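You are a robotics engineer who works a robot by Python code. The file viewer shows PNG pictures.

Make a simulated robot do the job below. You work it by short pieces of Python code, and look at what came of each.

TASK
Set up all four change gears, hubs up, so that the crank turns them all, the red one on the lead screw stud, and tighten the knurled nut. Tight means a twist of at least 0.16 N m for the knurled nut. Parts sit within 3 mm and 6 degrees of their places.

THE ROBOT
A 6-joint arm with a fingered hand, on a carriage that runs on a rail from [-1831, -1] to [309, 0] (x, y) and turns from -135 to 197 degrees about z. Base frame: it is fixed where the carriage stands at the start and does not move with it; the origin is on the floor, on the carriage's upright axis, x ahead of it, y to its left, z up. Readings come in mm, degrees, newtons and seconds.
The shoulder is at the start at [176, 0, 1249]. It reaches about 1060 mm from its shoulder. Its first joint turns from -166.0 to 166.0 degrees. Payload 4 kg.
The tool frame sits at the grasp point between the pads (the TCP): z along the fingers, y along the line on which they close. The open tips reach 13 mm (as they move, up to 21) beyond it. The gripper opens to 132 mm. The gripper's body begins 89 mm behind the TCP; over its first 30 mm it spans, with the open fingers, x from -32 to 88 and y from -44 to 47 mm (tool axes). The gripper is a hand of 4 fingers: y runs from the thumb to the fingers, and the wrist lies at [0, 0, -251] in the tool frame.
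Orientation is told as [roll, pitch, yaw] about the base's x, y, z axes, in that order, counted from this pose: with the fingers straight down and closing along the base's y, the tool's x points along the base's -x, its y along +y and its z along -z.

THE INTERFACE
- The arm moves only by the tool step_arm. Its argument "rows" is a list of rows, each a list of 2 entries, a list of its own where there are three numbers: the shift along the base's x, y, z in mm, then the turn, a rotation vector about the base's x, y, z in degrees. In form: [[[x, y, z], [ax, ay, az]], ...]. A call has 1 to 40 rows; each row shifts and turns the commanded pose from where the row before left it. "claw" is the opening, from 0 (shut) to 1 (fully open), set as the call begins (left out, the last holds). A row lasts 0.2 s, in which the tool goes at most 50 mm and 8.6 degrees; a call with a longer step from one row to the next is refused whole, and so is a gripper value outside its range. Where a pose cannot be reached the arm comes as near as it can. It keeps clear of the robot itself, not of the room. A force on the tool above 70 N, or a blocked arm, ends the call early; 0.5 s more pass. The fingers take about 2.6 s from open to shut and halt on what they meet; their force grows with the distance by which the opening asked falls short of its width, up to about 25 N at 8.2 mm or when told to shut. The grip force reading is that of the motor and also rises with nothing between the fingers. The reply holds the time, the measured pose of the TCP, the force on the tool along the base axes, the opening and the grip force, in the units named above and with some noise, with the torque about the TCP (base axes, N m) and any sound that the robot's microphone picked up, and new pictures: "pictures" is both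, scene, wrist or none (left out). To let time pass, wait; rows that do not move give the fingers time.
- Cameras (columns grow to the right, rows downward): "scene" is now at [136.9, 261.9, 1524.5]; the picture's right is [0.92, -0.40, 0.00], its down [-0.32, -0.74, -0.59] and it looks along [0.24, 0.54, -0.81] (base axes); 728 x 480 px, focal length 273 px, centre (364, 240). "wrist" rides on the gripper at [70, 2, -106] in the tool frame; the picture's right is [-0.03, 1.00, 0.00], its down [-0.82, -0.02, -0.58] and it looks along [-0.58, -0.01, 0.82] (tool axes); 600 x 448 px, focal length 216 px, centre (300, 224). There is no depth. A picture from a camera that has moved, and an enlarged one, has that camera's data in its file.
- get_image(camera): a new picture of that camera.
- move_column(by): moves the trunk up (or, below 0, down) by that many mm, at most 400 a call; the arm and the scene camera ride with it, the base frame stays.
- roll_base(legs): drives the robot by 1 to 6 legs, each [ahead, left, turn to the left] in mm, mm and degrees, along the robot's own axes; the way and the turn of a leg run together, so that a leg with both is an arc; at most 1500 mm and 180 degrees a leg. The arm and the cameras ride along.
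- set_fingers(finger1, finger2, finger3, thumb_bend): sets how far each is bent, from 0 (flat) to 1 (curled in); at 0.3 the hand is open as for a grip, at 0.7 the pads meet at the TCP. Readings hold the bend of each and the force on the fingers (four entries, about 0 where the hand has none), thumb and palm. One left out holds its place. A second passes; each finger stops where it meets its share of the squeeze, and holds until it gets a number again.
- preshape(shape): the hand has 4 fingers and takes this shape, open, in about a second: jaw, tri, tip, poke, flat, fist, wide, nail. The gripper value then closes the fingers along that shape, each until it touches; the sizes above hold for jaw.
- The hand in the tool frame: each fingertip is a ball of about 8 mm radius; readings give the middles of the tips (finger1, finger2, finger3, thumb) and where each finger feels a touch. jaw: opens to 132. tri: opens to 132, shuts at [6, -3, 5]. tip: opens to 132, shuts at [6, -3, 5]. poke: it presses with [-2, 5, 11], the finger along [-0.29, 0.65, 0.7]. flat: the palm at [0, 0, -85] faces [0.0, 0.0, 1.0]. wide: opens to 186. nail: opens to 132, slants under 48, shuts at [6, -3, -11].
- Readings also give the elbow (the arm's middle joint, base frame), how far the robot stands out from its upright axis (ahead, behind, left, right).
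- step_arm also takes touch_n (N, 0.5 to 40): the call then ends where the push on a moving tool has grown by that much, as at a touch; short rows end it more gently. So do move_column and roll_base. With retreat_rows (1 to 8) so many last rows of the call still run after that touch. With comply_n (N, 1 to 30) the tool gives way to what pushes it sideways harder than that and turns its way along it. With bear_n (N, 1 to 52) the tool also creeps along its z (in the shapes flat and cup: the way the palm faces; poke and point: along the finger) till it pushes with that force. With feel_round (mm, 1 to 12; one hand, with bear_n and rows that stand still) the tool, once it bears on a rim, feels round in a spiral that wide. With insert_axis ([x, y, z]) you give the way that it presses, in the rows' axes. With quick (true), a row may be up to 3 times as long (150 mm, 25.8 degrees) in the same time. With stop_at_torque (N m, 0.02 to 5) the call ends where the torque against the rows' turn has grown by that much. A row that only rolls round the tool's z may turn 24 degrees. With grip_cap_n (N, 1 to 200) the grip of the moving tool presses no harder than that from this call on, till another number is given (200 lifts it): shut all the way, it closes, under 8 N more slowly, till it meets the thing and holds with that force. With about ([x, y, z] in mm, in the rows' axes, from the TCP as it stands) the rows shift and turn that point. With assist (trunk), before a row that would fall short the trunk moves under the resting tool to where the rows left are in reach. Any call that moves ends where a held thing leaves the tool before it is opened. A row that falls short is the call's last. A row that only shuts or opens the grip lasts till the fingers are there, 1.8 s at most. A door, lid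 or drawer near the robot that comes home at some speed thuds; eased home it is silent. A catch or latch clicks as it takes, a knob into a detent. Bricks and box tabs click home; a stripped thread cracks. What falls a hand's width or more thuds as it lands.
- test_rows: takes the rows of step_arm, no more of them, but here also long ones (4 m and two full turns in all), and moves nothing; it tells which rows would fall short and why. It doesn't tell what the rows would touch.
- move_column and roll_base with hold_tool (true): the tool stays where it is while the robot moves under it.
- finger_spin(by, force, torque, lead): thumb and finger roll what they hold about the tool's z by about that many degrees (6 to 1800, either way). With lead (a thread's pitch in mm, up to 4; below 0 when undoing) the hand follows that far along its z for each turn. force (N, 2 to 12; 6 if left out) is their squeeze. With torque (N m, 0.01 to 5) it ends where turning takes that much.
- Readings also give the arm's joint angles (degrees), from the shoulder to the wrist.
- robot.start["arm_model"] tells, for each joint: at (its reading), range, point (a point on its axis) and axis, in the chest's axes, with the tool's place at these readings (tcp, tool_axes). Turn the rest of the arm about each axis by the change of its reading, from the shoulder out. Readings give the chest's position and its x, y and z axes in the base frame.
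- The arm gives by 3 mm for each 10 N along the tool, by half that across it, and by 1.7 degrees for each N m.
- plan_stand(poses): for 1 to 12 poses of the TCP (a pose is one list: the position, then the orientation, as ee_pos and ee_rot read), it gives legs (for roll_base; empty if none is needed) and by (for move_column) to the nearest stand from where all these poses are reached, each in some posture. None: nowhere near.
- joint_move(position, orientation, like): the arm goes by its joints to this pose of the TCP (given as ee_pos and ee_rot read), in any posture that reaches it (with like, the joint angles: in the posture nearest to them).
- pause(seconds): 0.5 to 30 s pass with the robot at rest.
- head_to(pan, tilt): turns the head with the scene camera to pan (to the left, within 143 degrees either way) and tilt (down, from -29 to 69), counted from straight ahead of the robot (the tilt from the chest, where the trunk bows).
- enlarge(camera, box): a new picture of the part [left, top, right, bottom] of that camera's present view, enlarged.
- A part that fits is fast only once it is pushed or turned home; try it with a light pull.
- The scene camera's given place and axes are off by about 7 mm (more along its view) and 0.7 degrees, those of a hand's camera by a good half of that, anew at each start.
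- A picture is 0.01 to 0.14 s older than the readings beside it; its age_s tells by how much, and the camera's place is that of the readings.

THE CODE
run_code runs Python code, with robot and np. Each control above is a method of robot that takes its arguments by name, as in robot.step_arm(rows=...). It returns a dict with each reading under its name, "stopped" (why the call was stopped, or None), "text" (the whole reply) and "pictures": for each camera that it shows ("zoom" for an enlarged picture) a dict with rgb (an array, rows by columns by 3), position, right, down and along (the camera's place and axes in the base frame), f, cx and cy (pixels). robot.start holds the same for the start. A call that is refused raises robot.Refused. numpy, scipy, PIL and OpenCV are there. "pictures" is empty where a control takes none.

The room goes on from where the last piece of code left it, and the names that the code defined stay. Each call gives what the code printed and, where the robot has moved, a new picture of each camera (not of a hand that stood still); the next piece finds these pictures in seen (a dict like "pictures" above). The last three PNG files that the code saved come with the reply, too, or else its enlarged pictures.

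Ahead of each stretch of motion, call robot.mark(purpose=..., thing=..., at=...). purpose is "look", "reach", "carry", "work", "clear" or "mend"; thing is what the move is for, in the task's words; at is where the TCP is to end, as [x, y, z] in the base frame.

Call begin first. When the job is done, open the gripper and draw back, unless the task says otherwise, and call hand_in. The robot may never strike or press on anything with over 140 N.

Request:
begin()

```text
The code runs in /workdir/runs/start0.
time: 0.0
ee_pos: [641.2, 119.8, 1194.4]
ee_rot: [-0.1, 0.1, 0.0]
force: [-1.0, -0.3, 0.9]
torque: [0.02, -0.01, 0.0]
grip_width: 131.7
finger_force: 0.0
shape: jaw
bend: [0.3, 0.3, 0.3, 0.3]
finger forces: [0.1, 0.0, 0.0, 0.0, 0.0, 0.0]
fingertips: [[17.1, 73.8, 4.8], [-19.2, 74.4, 4.6], [-18.0, -74.2, 5.0], [17.3, -74.0, 4.4]]
joint angles: [-14.5, 16.4, 0.0, 111.3, 0.0, 52.3, -75.5]
elbow: [329.3, 39.4, 1645.1]
trunk travel left (down, up): [-563.0, 65.0]
robot x, y, heading: [0.1, -1.4, -0.0]
stands out: [697.0, 2061.0, 302.0, 238.0]
chest position: [175.3, 0.2, 1248.1]
chest axes: [[1.0, 0.0, 0.0], [0.0, 1.0, 0.0], [0.0, 0.0, 1.0]]
head pan, tilt: [66.6, 53.7]
at 0 s; pictures: scene, wrist
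```

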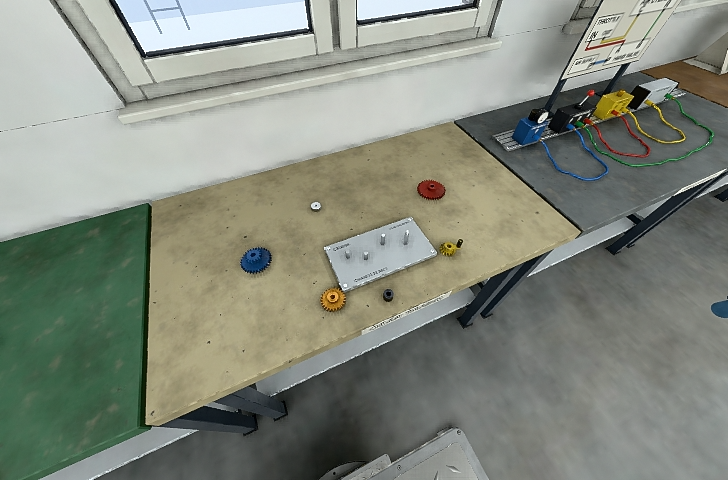

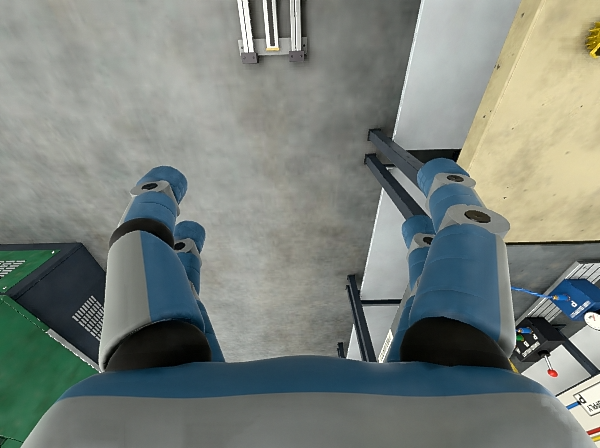

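```python
import numpy as np, json
from PIL import Image
s=robot.start
print(s.keys())
print(s['arm_model'])
for k,v in s['pictures'].items():
    print(k,{a:b for a,b in v.items() if a!='rgb'})
z1=robot.enlarge(camera='scene',box=[310,200,470,320])
z2=robot.enlarge(camera='scene',box=[220,160,480,340])
print(z1['text'])
```

```text
dict_keys(['stopped', 'text', 'time', 'ee_pos', 'ee_rot', 'force', 'torque', 'grip_width', 'finger_force', 'shape', 'bend', 'finger forces', 'fingertips', 'joint angles', 'elbow', 'trunk travel left (down, up)', 'robot x, y, heading', 'stands out', 'chest position', 'chest axes', 'head pan, tilt', 'pictures', 'arm_model'])
{'at': [-14.46, 16.38, 0.0, 111.31, -0.01, 52.31, -75.54], 'range': [[-164.0, 164.0], [-84.0, 118.0], [0.0, 0.0], [2.0, 147.0], [-164.0, 164.0], [-115.0, 115.0], [-172.0, 172.0]], 'point': [[0.0, 0.0, -162.5], [0.0, 0.0, 0.0], [34.7, 9.0, 122.0], [153.0, 39.4, 395.5], [268.9, 69.3, 353.6], [464.8, 119.9, 197.3], [464.8, 119.8, 127.3]], 'axis': [[0.0, 0.0, -1.0], [-0.2497, 0.9683, 0.0], [0.0, 0.0, 0.0], [-0.2497, 0.9683, 0.0], [0.7663, 0.1976, -0.6114], [-0.2497, 0.9683, -0.0001], [0.0, -0.0001, -1.0]], 'slides': [False, False, False, False, False, False, False], 'tcp': [464.8, 119.8, -54.0], 'tool_axes': [[-1.0, 0.0, 0.0], [0.0, 1.0, -0.0001], [0.0, -0.0001, -1.0]]}
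scene {'position': array([ 136.9,  261.9, 1524.5]), 'right': array([ 0.9178, -0.3971,  0.    ]), 'down': array([-0.32  , -0.7395, -0.5922]), 'along': array([ 0.2352,  0.5435, -0.8058]), 'f': 273.2, 'cx': 364.0, 'cy': 240.0, 'age_s': 0.03}
wrist {'position': array([ 570.1,  121.9, 1301.7]), 'right': array([2.550e-02, 9.997e-01, 8.000e-04]), 'down': array([ 0.8175, -0.0213,  0.5756]), 'along': array([ 0.5754, -0.0139, -0.8177]), 'f': 216.1, 'cx': 300.0, 'cy': 224.0, 'age_s': 0.047}
4.00 times; it has an f, cx and cy of its own
at 0 s; pictures: 002_zoom.png, 003_zoom.png
```

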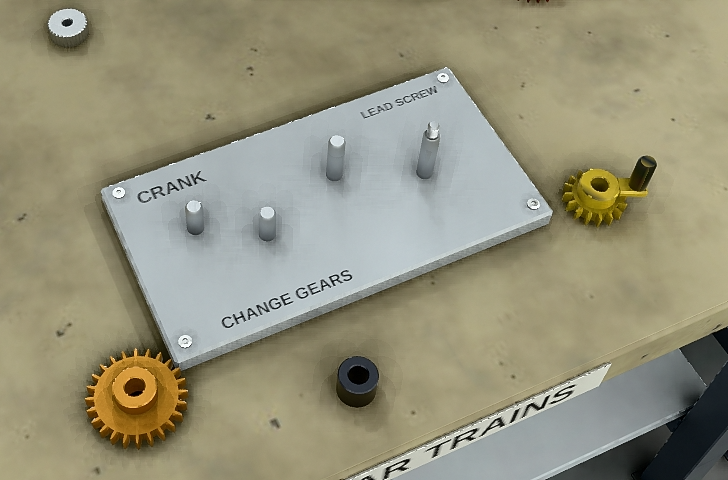

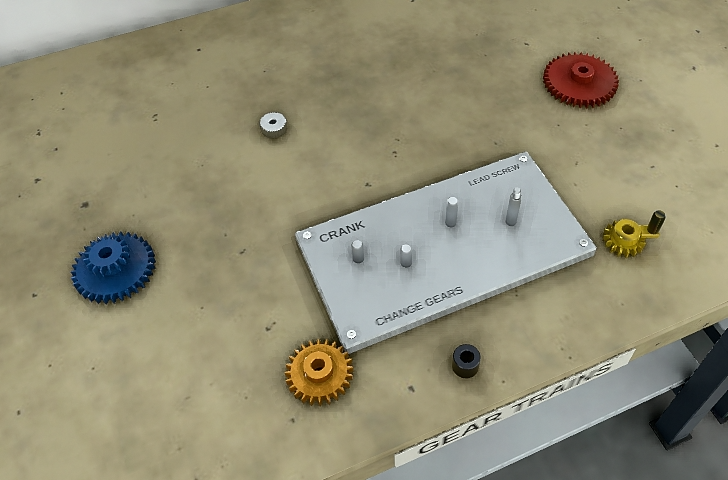

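```python
Z={}
def zoom(name,cx,cy,w=60,cam='scene'):
    h=w*480/728 if cam=='scene' else w*448/600
    r=robot.enlarge(camera=cam,box=[cx-w/2,cy-h/2,cx+w/2,cy+h/2])
    p=r['pictures']['zoom']; Z[name]=p
    print(name,p['rgb'].shape,p['f'],p['cx'],p['cy'],r['text'][:80])
    return p
zoom('blue',256,260,70);zoom('yel',451,247,70);zoom('red',431,189,70)
```

```text
blue (480, 728, 3) 2838.8 1486.1 32.2 10.39 times; it has an f, cx and cy of its own
yel (480, 728, 3) 2838.8 -539.9 167.3 10.39 times; it has an f, cx and cy of its own
red (480, 728, 3) 2838.8 -332.1 769.9 10.39 times; it has an f, cx and cy of its own
at 0 s; pictures: 004_zoom.png, 005_zoom.png, 006_zoom.png
```

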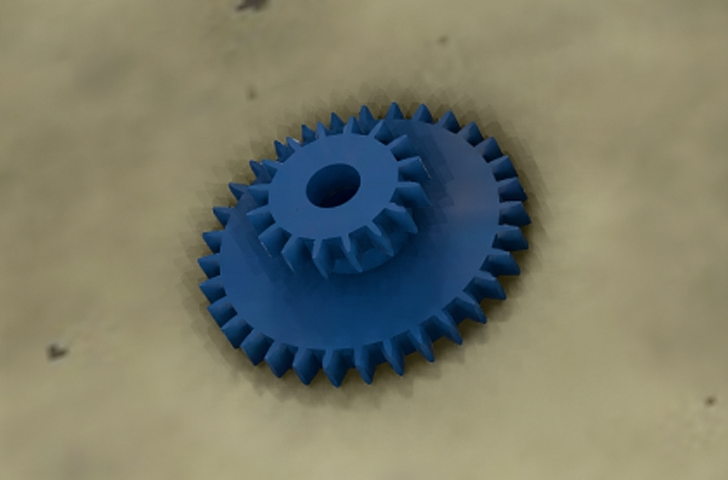

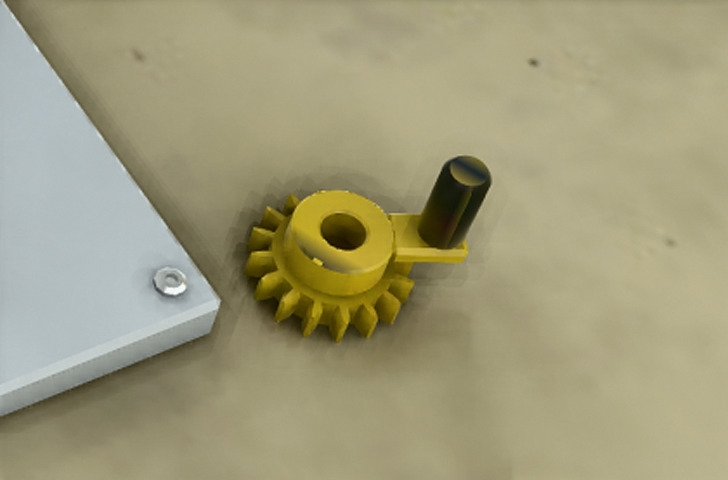

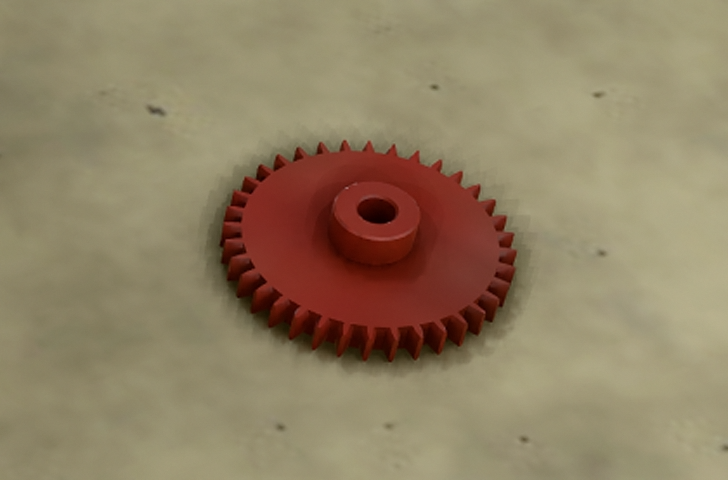

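```python
zoom('org',350,297,100);zoom('nut',316,206,60);zoom('studs',378,246,100)
```

```text
org (480, 728, 3) 1987.2 465.8 -174.5 7.27 times; it has an f, cx and cy of its own
nut (480, 728, 3) 3311.9 945.8 652.1 12.12 times; it has an f, cx and cy of its own
studs (480, 728, 3) 1987.2 262.2 196.4 7.27 times; it has an f, cx and cy of its own
at 0 s; pictures: 007_zoom.png, 008_zoom.png, 009_zoom.png
```

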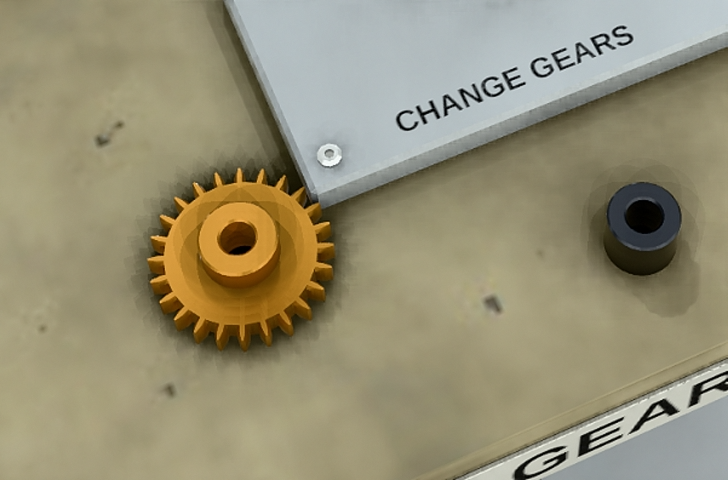

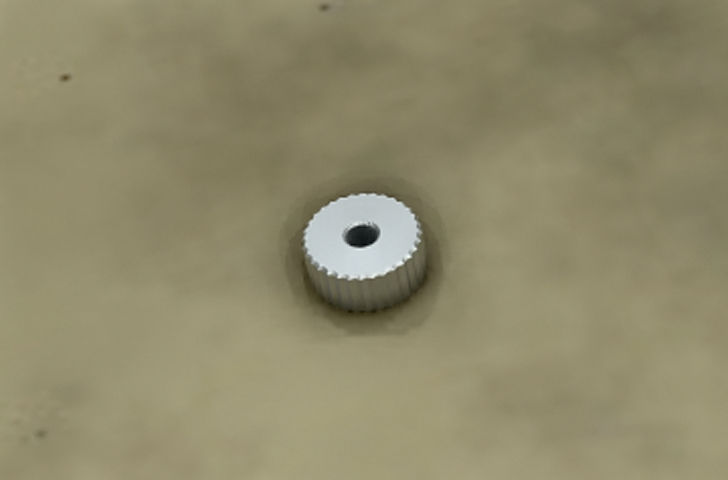

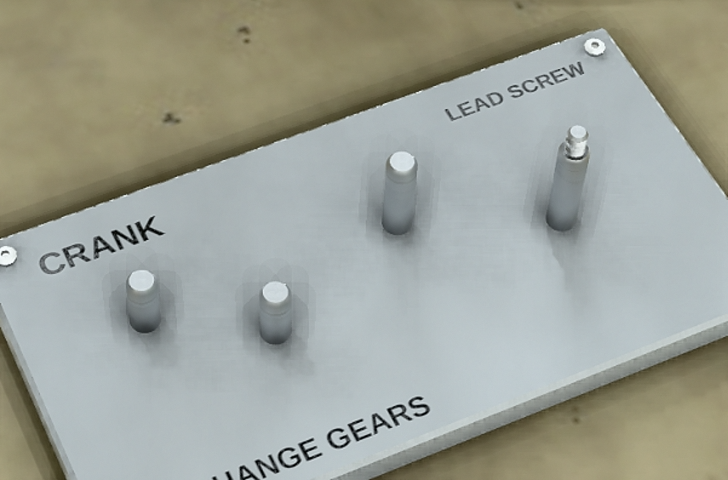

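```python
zoom('w1',550,50,100,'wrist');zoom('w2',520,200,160,'wrist');zoom('s_corner',530,240,140)
```

```text
w1 (448, 600, 3) 1296.8 -1200.0 1268.0 6.00 times; it has an f, cx and cy of its own
w2 (448, 600, 3) 810.5 -525.0 314.0 3.75 times; it has an f, cx and cy of its own
s_corner (480, 728, 3) 1419.4 -498.3 240.0 5.20 times; it has an f, cx and cy of its own
at 0 s; pictures: 010_zoom.png, 011_zoom.png, 012_zoom.png
```

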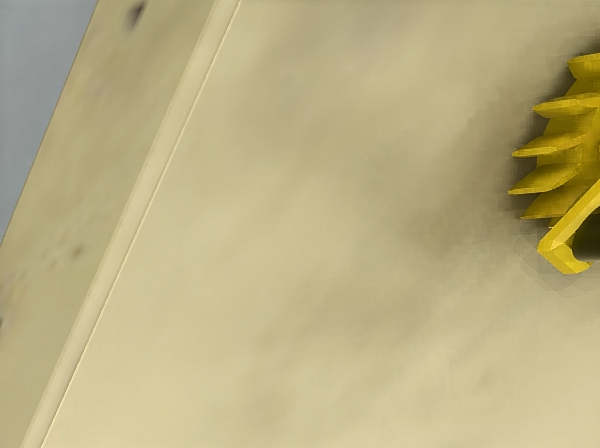

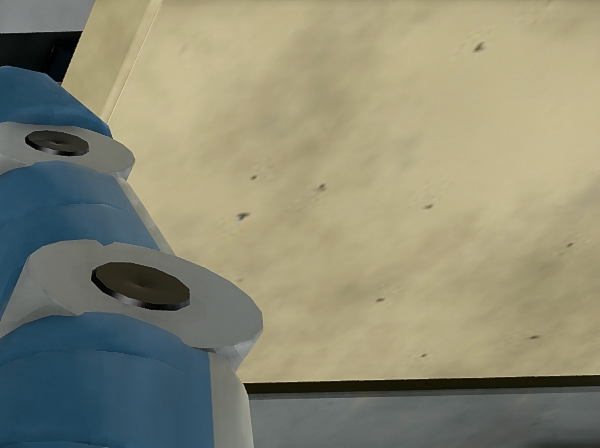

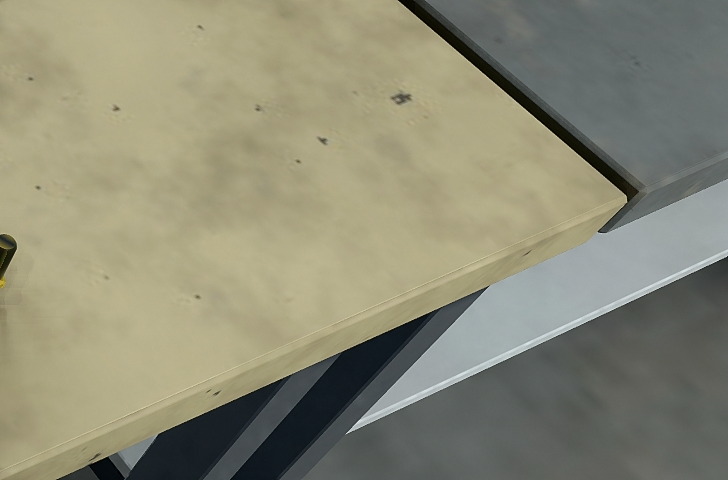

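```python
def ray(p,u,v):
    d=np.array(p['along'])+np.array(p['right'])*(u-p['cx'])/p['f']+np.array(p['down'])*(v-p['cy'])/p['f']
    return np.array(p['position'],float),d/np.linalg.norm(d)
def tri(*rays):
    A=np.zeros((3,3));b=np.zeros(3)
    for o,d in rays:
        M=np.eye(3)-np.outer(d,d);A+=M;b+=M@o
    x=np.linalg.solve(A,b)
    return x,[float(np.linalg.norm((np.eye(3)-np.outer(d,d))@(x-o))) for o,d in rays]
def onz(p,u,v,z):
    o,d=ray(p,u,v);return o+d*(z-o[2])/d[2]
def proj(p,X):
    X=np.array(X,float)-p['position'];a=X@p['along']
    return np.stack([p['cx']+p['f']*(X@p['right'])/a,p['cy']+p['f']*(X@p['down'])/a],-1)
np.set_printoptions(precision=2,suppress=True,linewidth=150)
for w,sx in [((243,216),(322,140)),((254,177),(298,161)),((322,187),(259,107)),((429,206),(200,27)),((479,46),(116,107))]:
    print(tri(ray(Z['w2'],*w),ray(Z['s_corner'],*sx)))
```

```text
(array([812.76, 576.01, 870.48]), [0.9509686569817838, 0.9509686569818689])
(array([786.69, 568.27, 871.5 ]), [0.7676391176422421, 0.7676391176421499])
(array([794.07, 611.02, 872.04]), [0.5892493512334827, 0.589249351233537])
(array([807.82, 681.19, 871.58]), [1.356955360781613, 1.3569553607818168])
(array([712.96, 645.43, 872.87]), [0.6682321778787638, 0.6682321778788497])
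at 0 s; pictures: none, as the robot has not moved
```

```python
ZT=871
def height(p,base,top,zb):
    B=onz(p,*base,zb)
    o,d=ray(p,*top)
    # closest on vertical
    t=((B[:2]-o[:2])@d[:2])/(d[:2]@d[:2])
    return B,(o+d*t)
S=Z['studs']
# plate thickness
print('plate',height(Z['yel'],(212,333),(219,302),ZT))
ZP=ZT+12
for n,b,t in [('crank',(145,320),(141,281)),('s2',(276,331),(275,293)),('s3',(398,222),(402,161)),('lead',(560,219),(578,132))]:
    print(n,height(S,b,t,ZP))
print('lead shoulder',height(S,(560,219),(574,155),ZP))
# widths
def w(p,a,b,z): return np.linalg.norm(onz(p,*a,z)-onz(p,*b,z))
print('stud d',w(S,(383,200),(415,200),ZP+15))
print('spacer',height(Z['org'],(640,247),(644,211),ZT), w(Z['org'],(607,211),(682,211),ZT+25),w(Z['org'],(624,213),(664,213),ZT+25))
print('nut',height(Z['nut'],(367,269),(362,235),ZT), w(Z['nut'],(303,238),(421,233),ZT+12))
print('org',onz(Z['org'],238,238,ZT+24),w(Z['org'],(199,238),(278,238),ZT+24),w(Z['org'],(147,259),(335,247),ZT+10))
print('red',onz(Z['red'],377,210,ZT+24),w(Z['red'],(333,210),(420,212),ZT+24),w(Z['red'],(224,236),(518,252),ZT+10))
print('blue',onz(Z['blue'],333,185,ZT+35))
print('yel',onz(Z['yel'],343,230,ZT+30))
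```

```text
plate (array([494.31, 569.19, 871.  ]), array([493.5 , 570.13, 885.51]))
crank (array([259.6 , 658.48, 883.  ]), array([259.39, 658.55, 909.82]))
s2 (array([303.66, 633.99, 883.  ]), array([303.19, 634.2 , 909.21]))
s3 (array([368.6 , 661.61, 883.  ]), array([368.02, 661.95, 922.81]))
lead (array([428.31, 637.37, 883.  ]), array([428.3 , 637.38, 938.9 ]))
lead shoulder (array([428.31, 637.37, 883.  ]), array([428.52, 637.2 , 924.84]))
stud d 12.503575226181272
spacer (array([310.75, 508.76, 871.  ]), array([310.19, 509.15, 899.87])) 25.764708755911837 13.732288240296944
nut (array([236.01, 880.96, 871.  ]), array([236.51, 880.88, 883.99])) 31.118201802018834
org [179.98 557.1  895.  ] 26.94651084855262 65.09270725824312
red [618.91 801.1  895.  ] 27.86993520692689 94.94007990824336
blue [ 22.58 752.9  906.  ]
yel [527.94 569.25 901.  ]
at 0 s; pictures: none, as the robot has not moved
```

```python
pts=[(528,569),(180,557),(22,753),(311,509),(619,801),(236,881),(259,658),(428,637)]
poses=[[x,y,885,0,0,90] for x,y in pts]+[[619,801,990,0,0,90],[236,881,990,0,0,90]]
r=robot.plan_stand(poses=poses);print(r['text'] if isinstance(r,dict) else r)
P0=s['pictures']['scene']
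for z in (150,250,350,450): print(z,onz(P0,457,429,z),onz(P0,489,478,z),onz(P0,385,457,z))
for uv in [(147,428),(581,232),(150,204),(455,122)]: print(onz(P0,*uv,ZT))
```

```text
legs: [[224.3, 0.2, 0.0], [0.0, 0.0, 60.0]]
by: -300.0
150 [505.83 145.13 150.  ] [528.3  -31.79 150.  ] [192.45 181.77 150.  ]
250 [478.99 153.62 250.  ] [499.82 -10.42 250.  ] [188.41 187.6  250.  ]
350 [452.15 162.12 350.  ] [471.34  10.94 350.  ] [184.37 193.43 350.  ]
450 [425.31 170.61 450.  ] [442.87  32.31 450.  ] [180.32 199.26 450.  ]
[-247.67  450.43  871.  ]
[943.83 468.89 871.  ]
[-259.6  1116.75  871.  ]
[ 943.8 1130.   871. ]
at 0 s; pictures: scene, wrist
```

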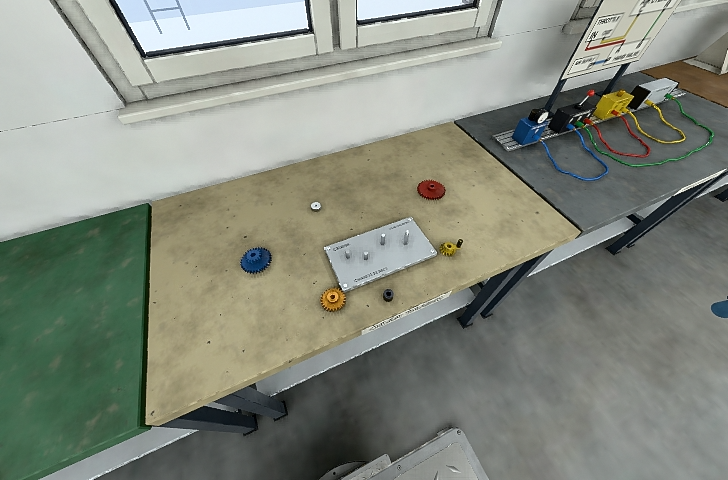

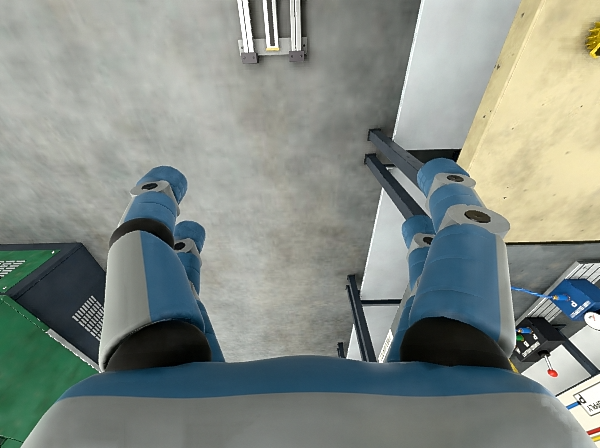

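```python
for p in poses:
    r=robot.plan_stand(poses=[p]);print(p,r['text'].replace('\n',' '))
for yaw in (30,60,120):
    r=robot.plan_stand(poses=[p[:5]+[yaw] for p in poses]);print(yaw,r['text'].replace('\n',' '))
```

```text
[528, 569, 885, 0, 0, 90] legs: [] by: -100.0
[180, 557, 885, 0, 0, 90] legs: [] by: 0.0
[22, 753, 885, 0, 0, 90] legs: [[-75.7, -0.1, 0.0], [0.0, 0.0, 30.0]] by: -100.0
[311, 509, 885, 0, 0, 90] legs: [] by: 0.0
[619, 801, 885, 0, 0, 90] legs: [[224.3, 0.2, 0.0], [0.0, 0.0, 60.0]] by: -100.0
[236, 881, 885, 0, 0, 90] legs: [[0.0, 0.0, 60.0]] by: -300.0
[259, 658, 885, 0, 0, 90] legs: [[0.0, 0.0, 15.0]] by: 0.0
[428, 637, 885, 0, 0, 90] legs: [[74.3, 0.1, 0.0]] by: -100.0
[619, 801, 990, 0, 0, 90] legs: [[224.3, 0.2, 0.0], [0.0, 0.0, 60.0]] by: -100.0
[236, 881, 990, 0, 0, 90] legs: [[0.0, 0.0, 60.0]] by: -100.0
30 legs: [[224.3, 0.2, 0.0], [0.0, 0.0, 60.0]] by: -300.0
60 legs: [[224.3, 0.2, 0.0], [0.0, 0.0, 60.0]] by: -300.0
120 legs: [[224.3, 0.2, 0.0], [0.0, 0.0, 60.0]] by: -300.0
at 0 s; pictures: scene, wrist
```

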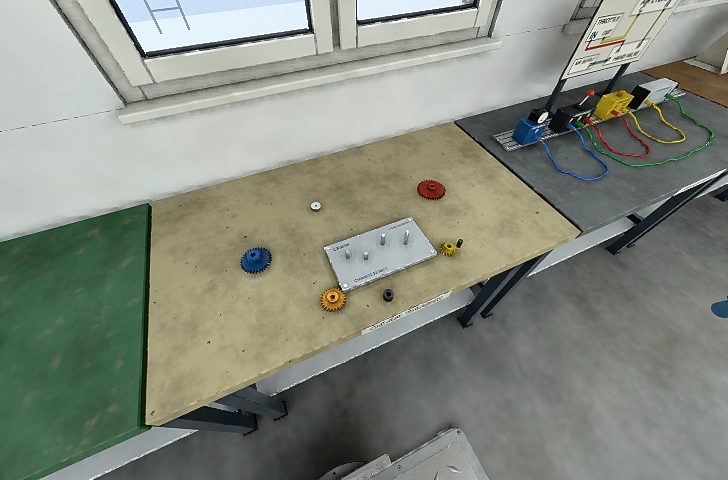

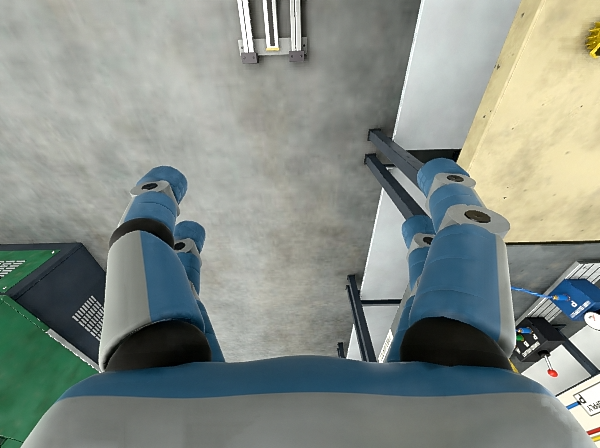

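```python
LOG=[]   # all pictures with the readings beside them
def keep(tag,r):
    for c,p in r.get('pictures',{}).items():
        LOG.append(dict(tag=tag,cam=c,pic=p,pos=np.array(r.get('ee_pos',[np.nan]*3)),rot=np.array(r.get('ee_rot',[np.nan]*3))))
def show(r,keys=('stopped','time','ee_pos','ee_rot','force','torque','grip_width','finger_force')):
    print({k:r.get(k) for k in keys})
robot.mark(purpose='reach',thing='yellow crank gear',at=[528,569,895])
r=robot.roll_base(legs=[[250,0,0],[0,0,70]]);print(r['text'])
if not r['stopped']:
    r=robot.move_column(by=-130);show(r)
    r=robot.head_to(pan=-12,tilt=45);print(r['text'])
```

```text
time: 4.9
ee_pos: [372.4, 641.8, 1195.4]
ee_rot: [0.0, 0.0, 68.8]
force: [-0.1, 0.2, -0.2]
torque: [-0.01, 0.02, 0.0]
grip_width: 131.7
finger_force: 0.0
shape: jaw
bend: [0.3, 0.3, 0.3, 0.3]
finger forces: [0.0, 0.1, 0.0, 0.0, 0.0, 0.0]
fingertips: [[17.1, 73.8, 4.8], [-19.2, 74.4, 4.6], [-18.0, -74.2, 5.0], [17.3, -74.0, 4.4]]
joint angles: [-14.5, 16.4, 0.0, 111.3, 0.0, 52.3, -75.5]
elbow: [333.5, 321.2, 1644.4]
trunk travel left (down, up): [-563.0, 65.0]
robot x, y, heading: [252.8, -3.9, 69.0]
stands out: [697.0, 959.0, 2203.0, 315.0]
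chest position: [315.9, 164.3, 1248.3]
chest axes: [[0.3614, 0.9324, 0.0], [-0.9324, 0.3614, 0.0], [0.0, 0.0, 1.0]]
head pan, tilt: [66.6, 53.7]
{'stopped': None, 'time': 7.0, 'ee_pos': [371.9, 641.2, 1064.8], 'ee_rot': [0.0, 0.0, 68.8], 'force': [0.8, 0.5, -0.8], 'torque': [-0.05, 0.03, 0.0], 'grip_width': 131.7, 'finger_force': 0.0}
time: 8.9
ee_pos: [372.0, 641.1, 1064.8]
ee_rot: [0.0, 0.0, 68.8]
force: [0.1, -0.4, -0.1]
torque: [-0.03, 0.0, 0.0]
grip_width: 131.7
finger_force: 0.1
shape: jaw
bend: [0.3, 0.3, 0.3, 0.3]
finger forces: [0.0, 0.1, 0.1, 0.1, 0.0, 0.0]
fingertips: [[17.1, 73.8, 4.8], [-19.2, 74.4, 4.6], [-18.0, -74.2, 5.0], [17.3, -74.0, 4.4]]
joint angles: [-17.9, 5.8, 0.0, 125.8, 0.0, 48.4, -72.1]
elbow: [354.2, 333.5, 1533.0]
trunk travel left (down, up): [-433.0, 195.0]
robot x, y, heading: [252.8, -3.9, 69.0]
stands out: [700.0, 959.0, 2203.0, 315.0]
chest position: [349.2, 251.0, 1116.8]
chest axes: [[0.3611, 0.9325, 0.0], [-0.9325, 0.3611, 0.0], [0.0, 0.0, 1.0]]
head pan, tilt: [-11.9, 44.9]
at 9 s; pictures: scene, wrist
```

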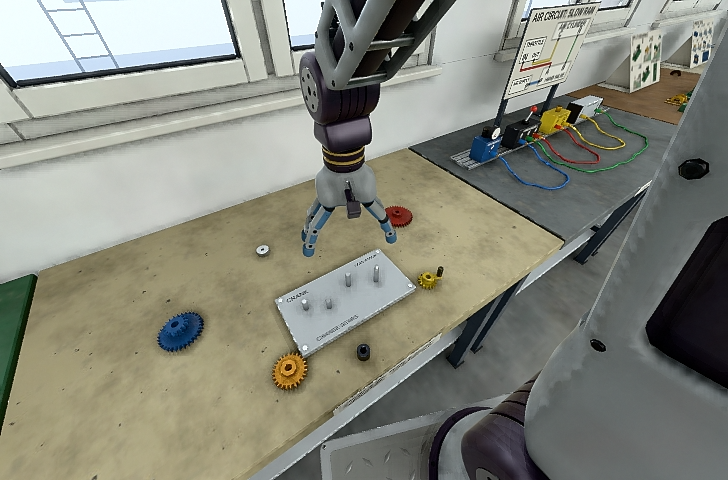

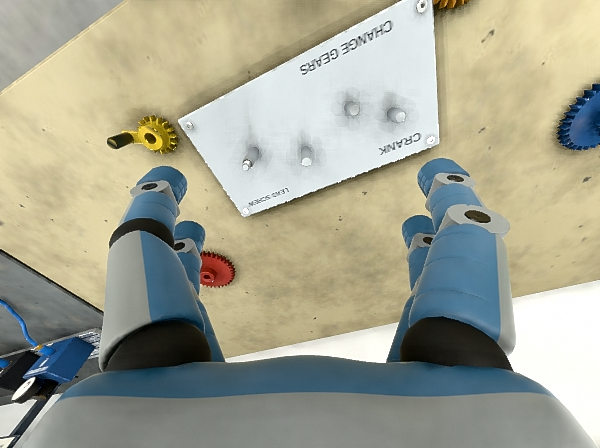

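```python
RA=r
zoom('A_w_c',375,112,100,'wrist');zoom('A_w_l',277,158,100,'wrist');zoom('A_w_y',150,132,100,'wrist')
print(seen['wrist']['position'],seen['scene']['position'])
```

```text
A_w_c (448, 600, 3) 1296.8 -150.0 896.0 6.00 times; it has an f, cx and cy of its own
A_w_l (448, 600, 3) 1296.8 438.0 620.0 6.00 times; it has an f, cx and cy of its own
A_w_y (448, 600, 3) 1296.8 1200.0 776.0 6.00 times; it has an f, cx and cy of its own
[ 344.2  577.4 1171.9] [ 194.2  327.5 1406.2]
at 9 s; pictures: 033_zoom.png, 034_zoom.png, 035_zoom.png
```

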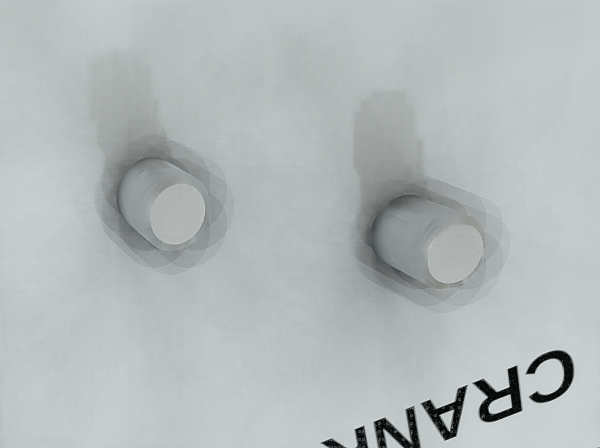

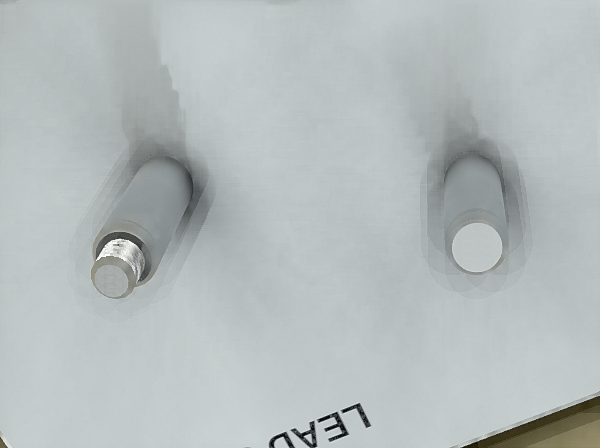

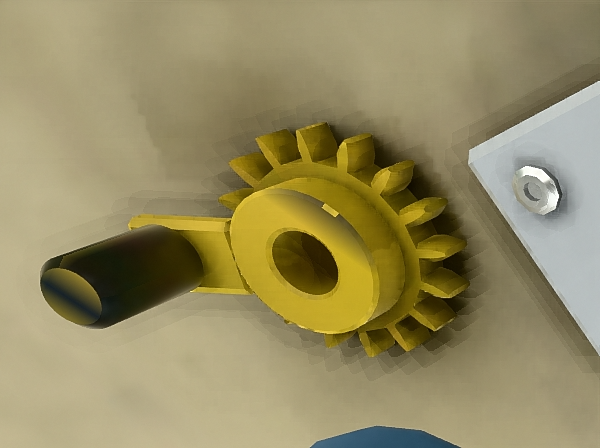

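```python
zoom('A_s_st',341,287,121);zoom('A_s_y',428,279,60);zoom('A_s_sp',328,360,121)
```

```text
A_s_st (480, 728, 3) 1643.5 502.3 -42.7 6.02 times; it has an f, cx and cy of its own
A_s_y (480, 728, 3) 3311.9 -411.8 -232.7 12.12 times; it has an f, cx and cy of its own
A_s_sp (480, 728, 3) 1643.5 580.5 -481.8 6.02 times; it has an f, cx and cy of its own
at 9 s; pictures: 036_zoom.png, 037_zoom.png, 038_zoom.png
```

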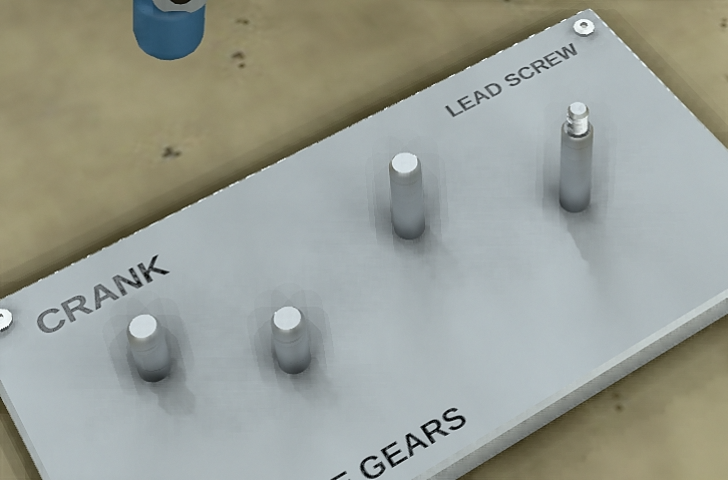

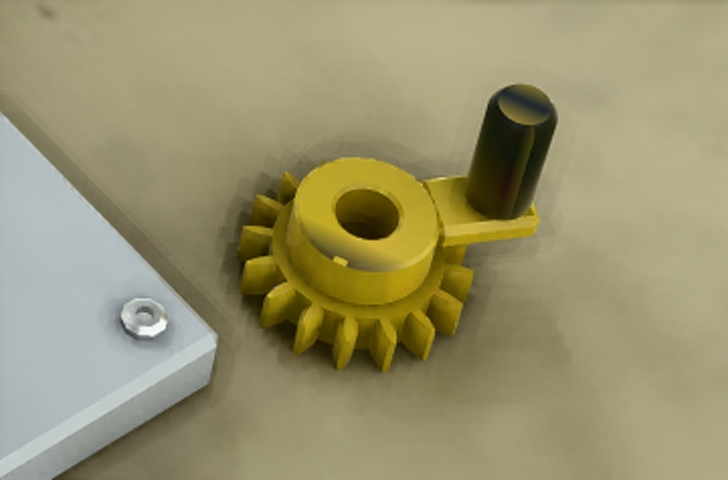

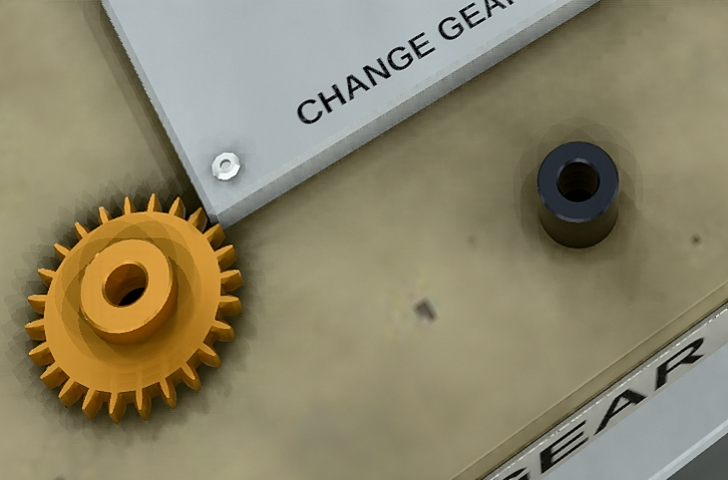

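```python
obs={
'C':[('studs',141,281),('A_w_c',455,253.5),('A_s_st',143.5,326.5)],
'S2':[('studs',275,293),('A_w_c',177.5,214),('A_s_st',287.5,318)],
'S3':[('studs',402,161),('A_w_l',477,247),('A_s_st',404.5,162)],
'L':[('studs',578,132),('A_w_l',112,281),('A_s_st',578,108)],
'yel':[('yel',343,230),('A_w_y',304,261.5),('A_s_y',367,213)],
'handle':[('yel',469,170),('A_w_y',72,296),('A_s_y',523,104)],
'scr':[('yel',171,279),('A_w_y',534,190),('A_s_y',145,315)],
}
for k,v in obs.items():
    print(k,tri(*[ray(Z[n],a,b) for n,a,b in v]),tri(*[ray(Z[n],a,b) for n,a,b in v[1:]])[0])
print('sp',tri(ray(Z['org'],644,213),ray(Z['A_s_sp'],578,181)))
print('org',tri(ray(Z['org'],238,238),ray(Z['A_s_sp'],125,283)))
for tgt,yaw in [((528,569,895),-27),((311,509,885),-20),((180,557,890),-20),((619,801,890),-20),((236,881,880),0),((22,753,895),20)]:
    cur=np.array(RA['ee_pos']);d=np.array(tgt)-cur
    t=robot.test_rows(rows=[[list(d/4),[0,0,(yaw-68.8)/4]]]*4);print(tgt,t['text'])
```

```text
C (array([259.47, 656.63, 914.28]), [1.1892136254386663, 0.6552002412178249, 1.3161291459299298]) [260.17 655.91 916.75]
S2 (array([303.22, 632.12, 913.72]), [1.2742006719741699, 0.42466345503704755, 1.2703955007801468]) [303.76 631.33 916.45]
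S3 (array([369.29, 661.74, 923.44]), [1.4127999176882844, 1.498386626429553, 1.06027005009781]) [369.37 660.37 926.34]
L (array([428.56, 634.75, 943.92]), [2.4656131668189207, 3.1627463770624558, 1.0088897439734419]) [429.   634.05 945.97]
yel (array([529.21, 569.38, 903.08]), [2.2406033420454388, 3.1788162215023963, 1.0033574813379584]) [529.87 569.57 904.04]
handle (array([551.4 , 558.51, 932.12]), [2.1124356002419513, 3.1512418377243705, 1.1792506397734783]) [551.67 558.84 933.32]
scr (array([481.9 , 576.75, 897.11]), [2.324245718088577, 3.136016911152816, 0.9547807971131661]) [482.51 576.71 898.43]
sp (array([318.14, 519.75, 870.66]), [0.3264196247928563, 0.32641962479291364])
org (array([181.44, 568.6 , 872.28]), [0.7747084298751524, 0.774708429874915])
(528, 569, 895) every row is in reach
fingertips at the last pose, as now bent (base frame): [[545.0, 643.0, 890.0], [577.0, 627.0, 890.0], [510.0, 495.0, 890.0], [478.0, 511.0, 890.0]]
(311, 509, 885) would fall short: row 3, 4 (row 3: joint 3 at its end (1 is at the shoulder); short by 14.0 mm and 5.0 degrees; the last pose is in reach with the trunk moved by 100.0 mm; with assist the robot looks for a place from which the rows are in reach)
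fingertips at the last pose, as now bent (base frame): [[319.0, 585.0, 880.0], [353.0, 572.0, 880.0], [303.0, 433.0, 880.0], [269.0, 446.0, 880.0]]
(180, 557, 890) every row is in reach
fingertips at the last pose, as now bent (base frame): [[188.0, 633.0, 885.0], [222.0, 620.0, 885.0], [171.0, 481.0, 885.0], [138.0, 494.0, 885.0]]
(619, 801, 890) every row is in reach
fingertips at the last pose, as now bent (base frame): [[627.0, 877.0, 885.0], [661.0, 864.0, 885.0], [611.0, 725.0, 885.0], [577.0, 738.0, 885.0]]
(236, 881, 880) every row is in reach
fingertips at the last pose, as now bent (base frame): [[218.0, 955.0, 875.0], [254.0, 955.0, 875.0], [254.0, 807.0, 875.0], [218.0, 807.0, 875.0]]
(22, 753, 895) every row is in reach
fingertips at the last pose, as now bent (base frame): [[-20.0, 816.0, 890.0], [13.0, 829.0, 890.0], [64.0, 690.0, 890.0], [30.0, 677.0, 890.0]]
at 9 s; pictures: scene, wrist
```

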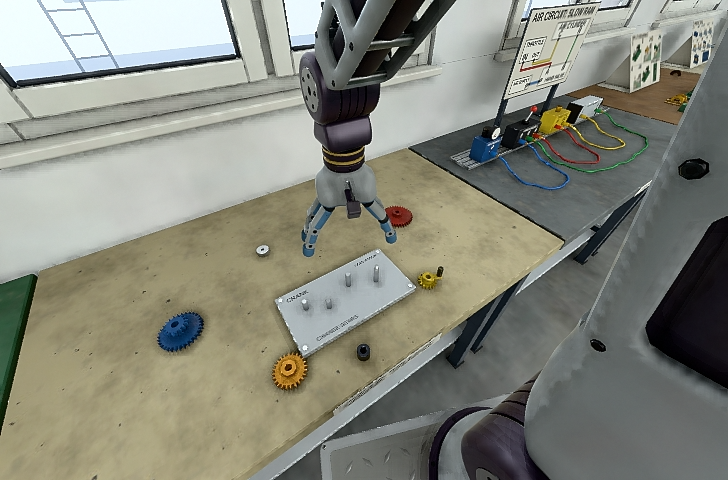

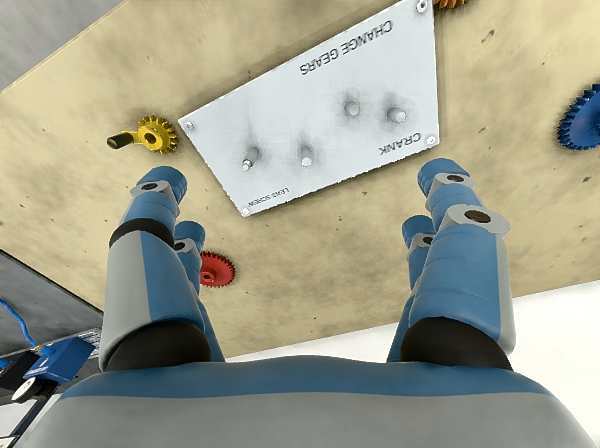

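```python
from scipy.spatial.transform import Rotation as Rot
R0=np.diag([-1.,1,-1])
def Rtool(rot): return Rot.from_euler('xyz',rot,degrees=True).as_matrix()@R0
LAST=RA
def upd(r,tag=None):
    global LAST
    LAST=r
    if tag: keep(tag,r)
    return r
def path_rows(pts,rot0,rot1,vmax=40.,wmax=8.,smooth=25.,turn=(0,1),ease=True):
    """rows along a polyline with rounded corners, eased at both ends"""
    pts=[np.array(p,float) for p in pts]
    P=[pts[0]]
    for i in range(1,len(pts)-1):
        a,b,c=pts[i-1],pts[i],pts[i+1]
        la=np.linalg.norm(b-a);lc=np.linalg.norm(c-b)
        ra=min(smooth,la*.5);rc=min(smooth,lc*.5)
        p0=b+(a-b)/la*ra;p2=b+(c-b)/lc*rc
        for t in np.linspace(0,1,9): P.append((1-t)**2*p0+2*t*(1-t)*b+t*t*p2)
    P.append(pts[-1]);P=np.array(P)
    sl=np.r_[0,np.cumsum(np.linalg.norm(np.diff(P,axis=0),axis=1)+1e-9)]
    rv=(Rot.from_euler('xyz',rot1,degrees=True)*Rot.from_euler('xyz',rot0,degrees=True).inv()).as_rotvec(degrees=True)
    for n in range(1,41):
        wgt=np.ones(n)
        if ease and n>=3: wgt[0]=wgt[-1]=.45
        if ease and n>=6: wgt[1]=wgt[-2]=.85; wgt[0]=wgt[-1]=.35
        u=np.r_[0,np.cumsum(wgt)/wgt.sum()]
        Q=np.stack([np.interp(u*sl[-1],sl,P[:,k]) for k in range(3)],1)
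        ur=np.clip((u-turn[0])/(turn[1]-turn[0]),0,1)
        d=np.diff(Q,axis=0);dr=np.diff(ur)[:,None]*rv
        if np.linalg.norm(d,axis=1).max()<=vmax and np.linalg.norm(dr,axis=1).max()<=wmax: break
    return [[list(map(float,a)),list(map(float,b))] for a,b in zip(d,dr)]
def go(pts,yaw=None,rot=None,tag=None,vmax=40.,wmax=8.,smooth=25.,turn=(0,1),test=True,**kw):
    cur=np.array(LAST['ee_pos']);r0=LAST['ee_rot']
    r1=rot if rot is not None else ([0,0,yaw] if yaw is not None else r0)
    rows=path_rows([cur]+list(pts),r0,r1,vmax,wmax,smooth,turn)
    if test:
        t=robot.test_rows(rows=rows)['text']
        if not t.startswith('every row') and kw.get('assist') is None: raise RuntimeError(t)
    r=robot.step_arm(rows=rows,**kw);upd(r,tag);show(r);return r
r=robot.preshape(shape='tri');upd(r);print(r['text'])
r=go([(529,569,972)],yaw=-27,claw=0.45,tag='B');print(r['text'])
```

```text
time: 9.8
ee_pos: [372.1, 641.2, 1064.8]
ee_rot: [0.0, 0.0, 68.8]
force: [-0.7, 0.5, 0.1]
torque: [0.01, 0.02, -0.02]
grip_width: 131.7
finger_force: 0.0
shape: tri
bend: [0.3, 0.3, 0.3, 0.3]
finger forces: [0.0, 0.0, 0.1, 0.1, 0.0, 0.0]
fingertips: [[17.1, 73.8, 4.8], [-19.2, 74.4, 4.6], [-18.0, -74.2, 5.0], [17.3, -74.0, 4.4]]
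joint angles: [-17.9, 5.8, 0.0, 125.8, 0.0, 48.4, -72.1]
elbow: [354.2, 333.5, 1533.0]
trunk travel left (down, up): [-433.0, 195.0]
robot x, y, heading: [252.8, -3.9, 69.0]
stands out: [700.0, 959.0, 2203.0, 315.0]
chest position: [349.2, 251.0, 1116.8]
chest axes: [[0.3611, 0.9325, 0.0], [-0.9325, 0.3611, 0.0], [0.0, 0.0, 1.0]]
head pan, tilt: [-11.9, 44.9]
{'stopped': None, 'time': 12.9, 'ee_pos': [529.0, 568.9, 972.0], 'ee_rot': [-0.1, 0.3, -27.0], 'force': [0.1, 0.0, 0.1], 'torque': [-0.02, -0.05, 0.0], 'grip_width': 59.2, 'finger_force': 0.0}
time: 12.9
ee_pos: [529.0, 568.9, 972.0]
ee_rot: [-0.1, 0.3, -27.0]
force: [0.1, 0.0, 0.1]
torque: [-0.02, -0.05, 0.0]
grip_width: 59.2
finger_force: 0.0
shape: tri
bend: [0.52, 0.52, 0.52, 0.52]
finger forces: [0.0, 0.0, 0.0, 0.1, 0.0, 0.0]
fingertips: [[17.4, 37.0, 5.6], [-18.1, 38.6, 4.5], [-17.2, -37.9, 4.6], [18.2, -37.7, 5.4]]
joint angles: [8.6, 13.0, 0.0, 135.4, 0.6, 31.8, -3.2]
elbow: [413.9, 369.2, 1522.0]
joints allow a turn about the tool's z of: [170.0, -170.0]
trunk travel left (down, up): [-433.0, 195.0]
robot x, y, heading: [252.8, -3.9, 69.0]
stands out: [701.0, 959.0, 2203.0, 315.0]
chest position: [349.3, 251.1, 1116.8]
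chest axes: [[0.3611, 0.9325, 0.0], [-0.9325, 0.3611, 0.0], [0.0, 0.0, 1.0]]
head pan, tilt: [-11.9, 44.9]
at 13 s; pictures: scene, wrist
```

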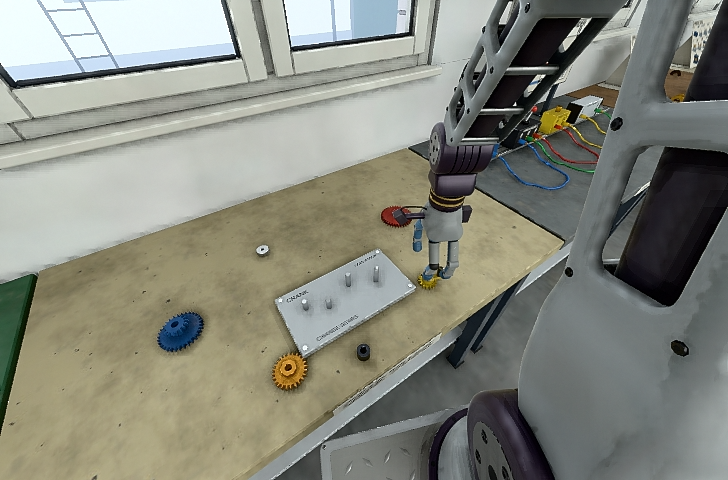

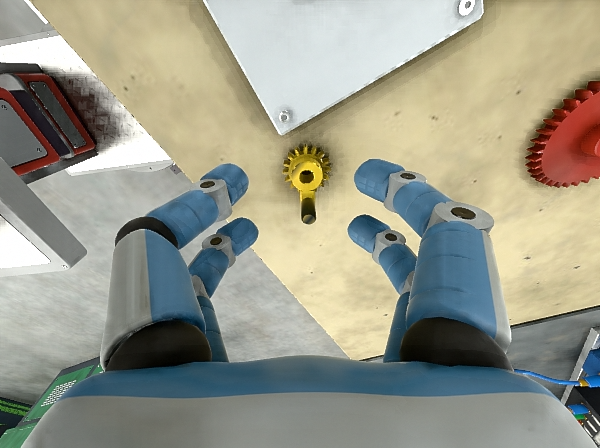

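```python
RB=LAST
zoom('B_w_y',306,183,120,'wrist');zoom('B_w_f',300,215,260,'wrist');zoom('B_s_h',435,240,160)
```

```text
B_w_y (448, 600, 3) 1080.7 270.0 429.0 5.00 times; it has an f, cx and cy of its own
B_w_f (448, 600, 3) 498.6 300.0 244.8 2.31 times; it has an f, cx and cy of its own
B_s_h (480, 728, 3) 1243.2 40.9 240.0 4.55 times; it has an f, cx and cy of its own
at 13 s; pictures: 050_zoom.png, 051_zoom.png, 052_zoom.png
```

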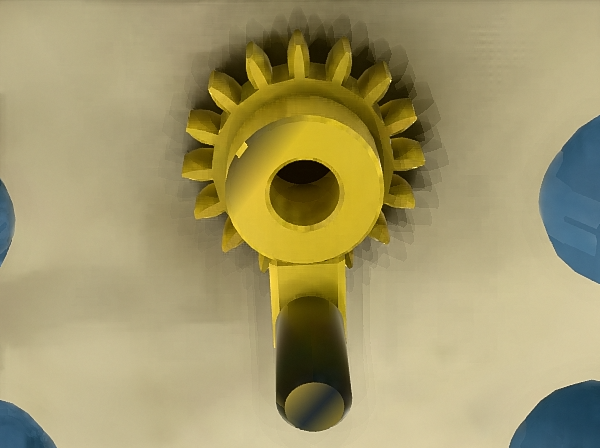

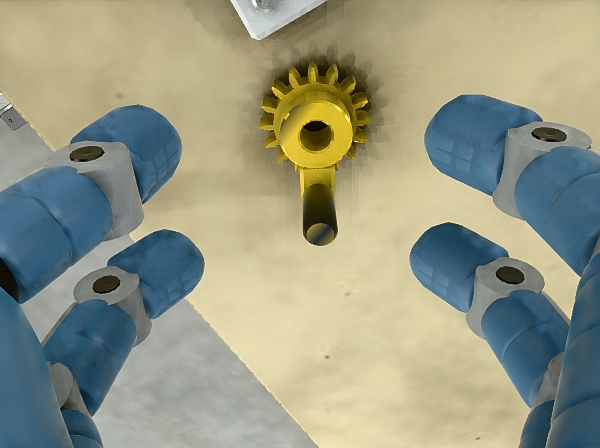

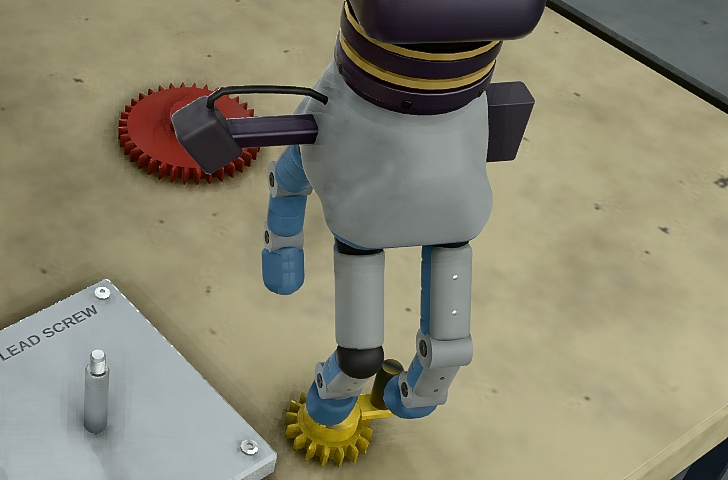

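```python
import time, os
print(sorted(os.listdir('.'))[-8:])
VIEWS={}
def mosaic(cam,k=3,box=None):
    W,H=(600,448) if cam=='wrist' else (728,480)
    out=np.zeros((H*k,W*k,3),np.uint8);meta=None;poss=[]
    for i in range(k):
        for j in range(k):
            b=[W*j/k,H*i/k,W*(j+1)/k,H*(i+1)/k]
            if box is not None and (b[2]<=box[0] or b[0]>=box[2] or b[3]<=box[1] or b[1]>=box[3]): continue
            p=robot.enlarge(camera=cam,box=b)['pictures']['zoom']
            out[i*H:(i+1)*H,j*W:(j+1)*W]=p['rgb'];poss.append(np.r_[p['position'],p['along'],p['f'],p['cx']+j*W,p['cy']+i*H])
            meta=p
    poss=np.array(poss)
    m=dict(meta);m['rgb']=out;m['cx']=poss[:,7].mean();m['cy']=poss[:,8].mean();m['spread']=poss.std(0)
    return m
t=time.time()
mB=mosaic('wrist',4,[0,0,600,330]);print(time.time()-t,mB['spread'],mB['f'],mB['cx'],mB['cy'])
Z['B_w']=mB
Image.fromarray(mB['rgb'][:1000,600:2400]).resize((1350,750),Image.LANCZOS).save('v.png')
print(RB['ee_pos'],RB['ee_rot'],{k:v for k,v in mB.items() if k!='rgb'})
```

```text
['.link', '.mark', '.new', '.shown', 'now.json', 'pics', 'printed.txt']
5.216130971908569 [0. 0. 0. 0. 0. 0. 0. 0. 0.] 864.5 1200.0 896.0
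[529.0, 568.9, 972.0] [-0.1, 0.3, -27.0] {'position': array([ 468.1,  603. , 1078.2]), 'right': array([ 0.48,  0.88, -0.  ]), 'down': array([ 0.72, -0.39,  0.57]), 'along': array([ 0.5 , -0.27, -0.82]), 'f': 864.5, 'cx': np.float64(1200.0), 'cy': np.float64(896.0), 'age_s': 0.022, 'spread': array([0., 0., 0., 0., 0., 0., 0., 0., 0.])}
at 13 s; pictures: v.png
```

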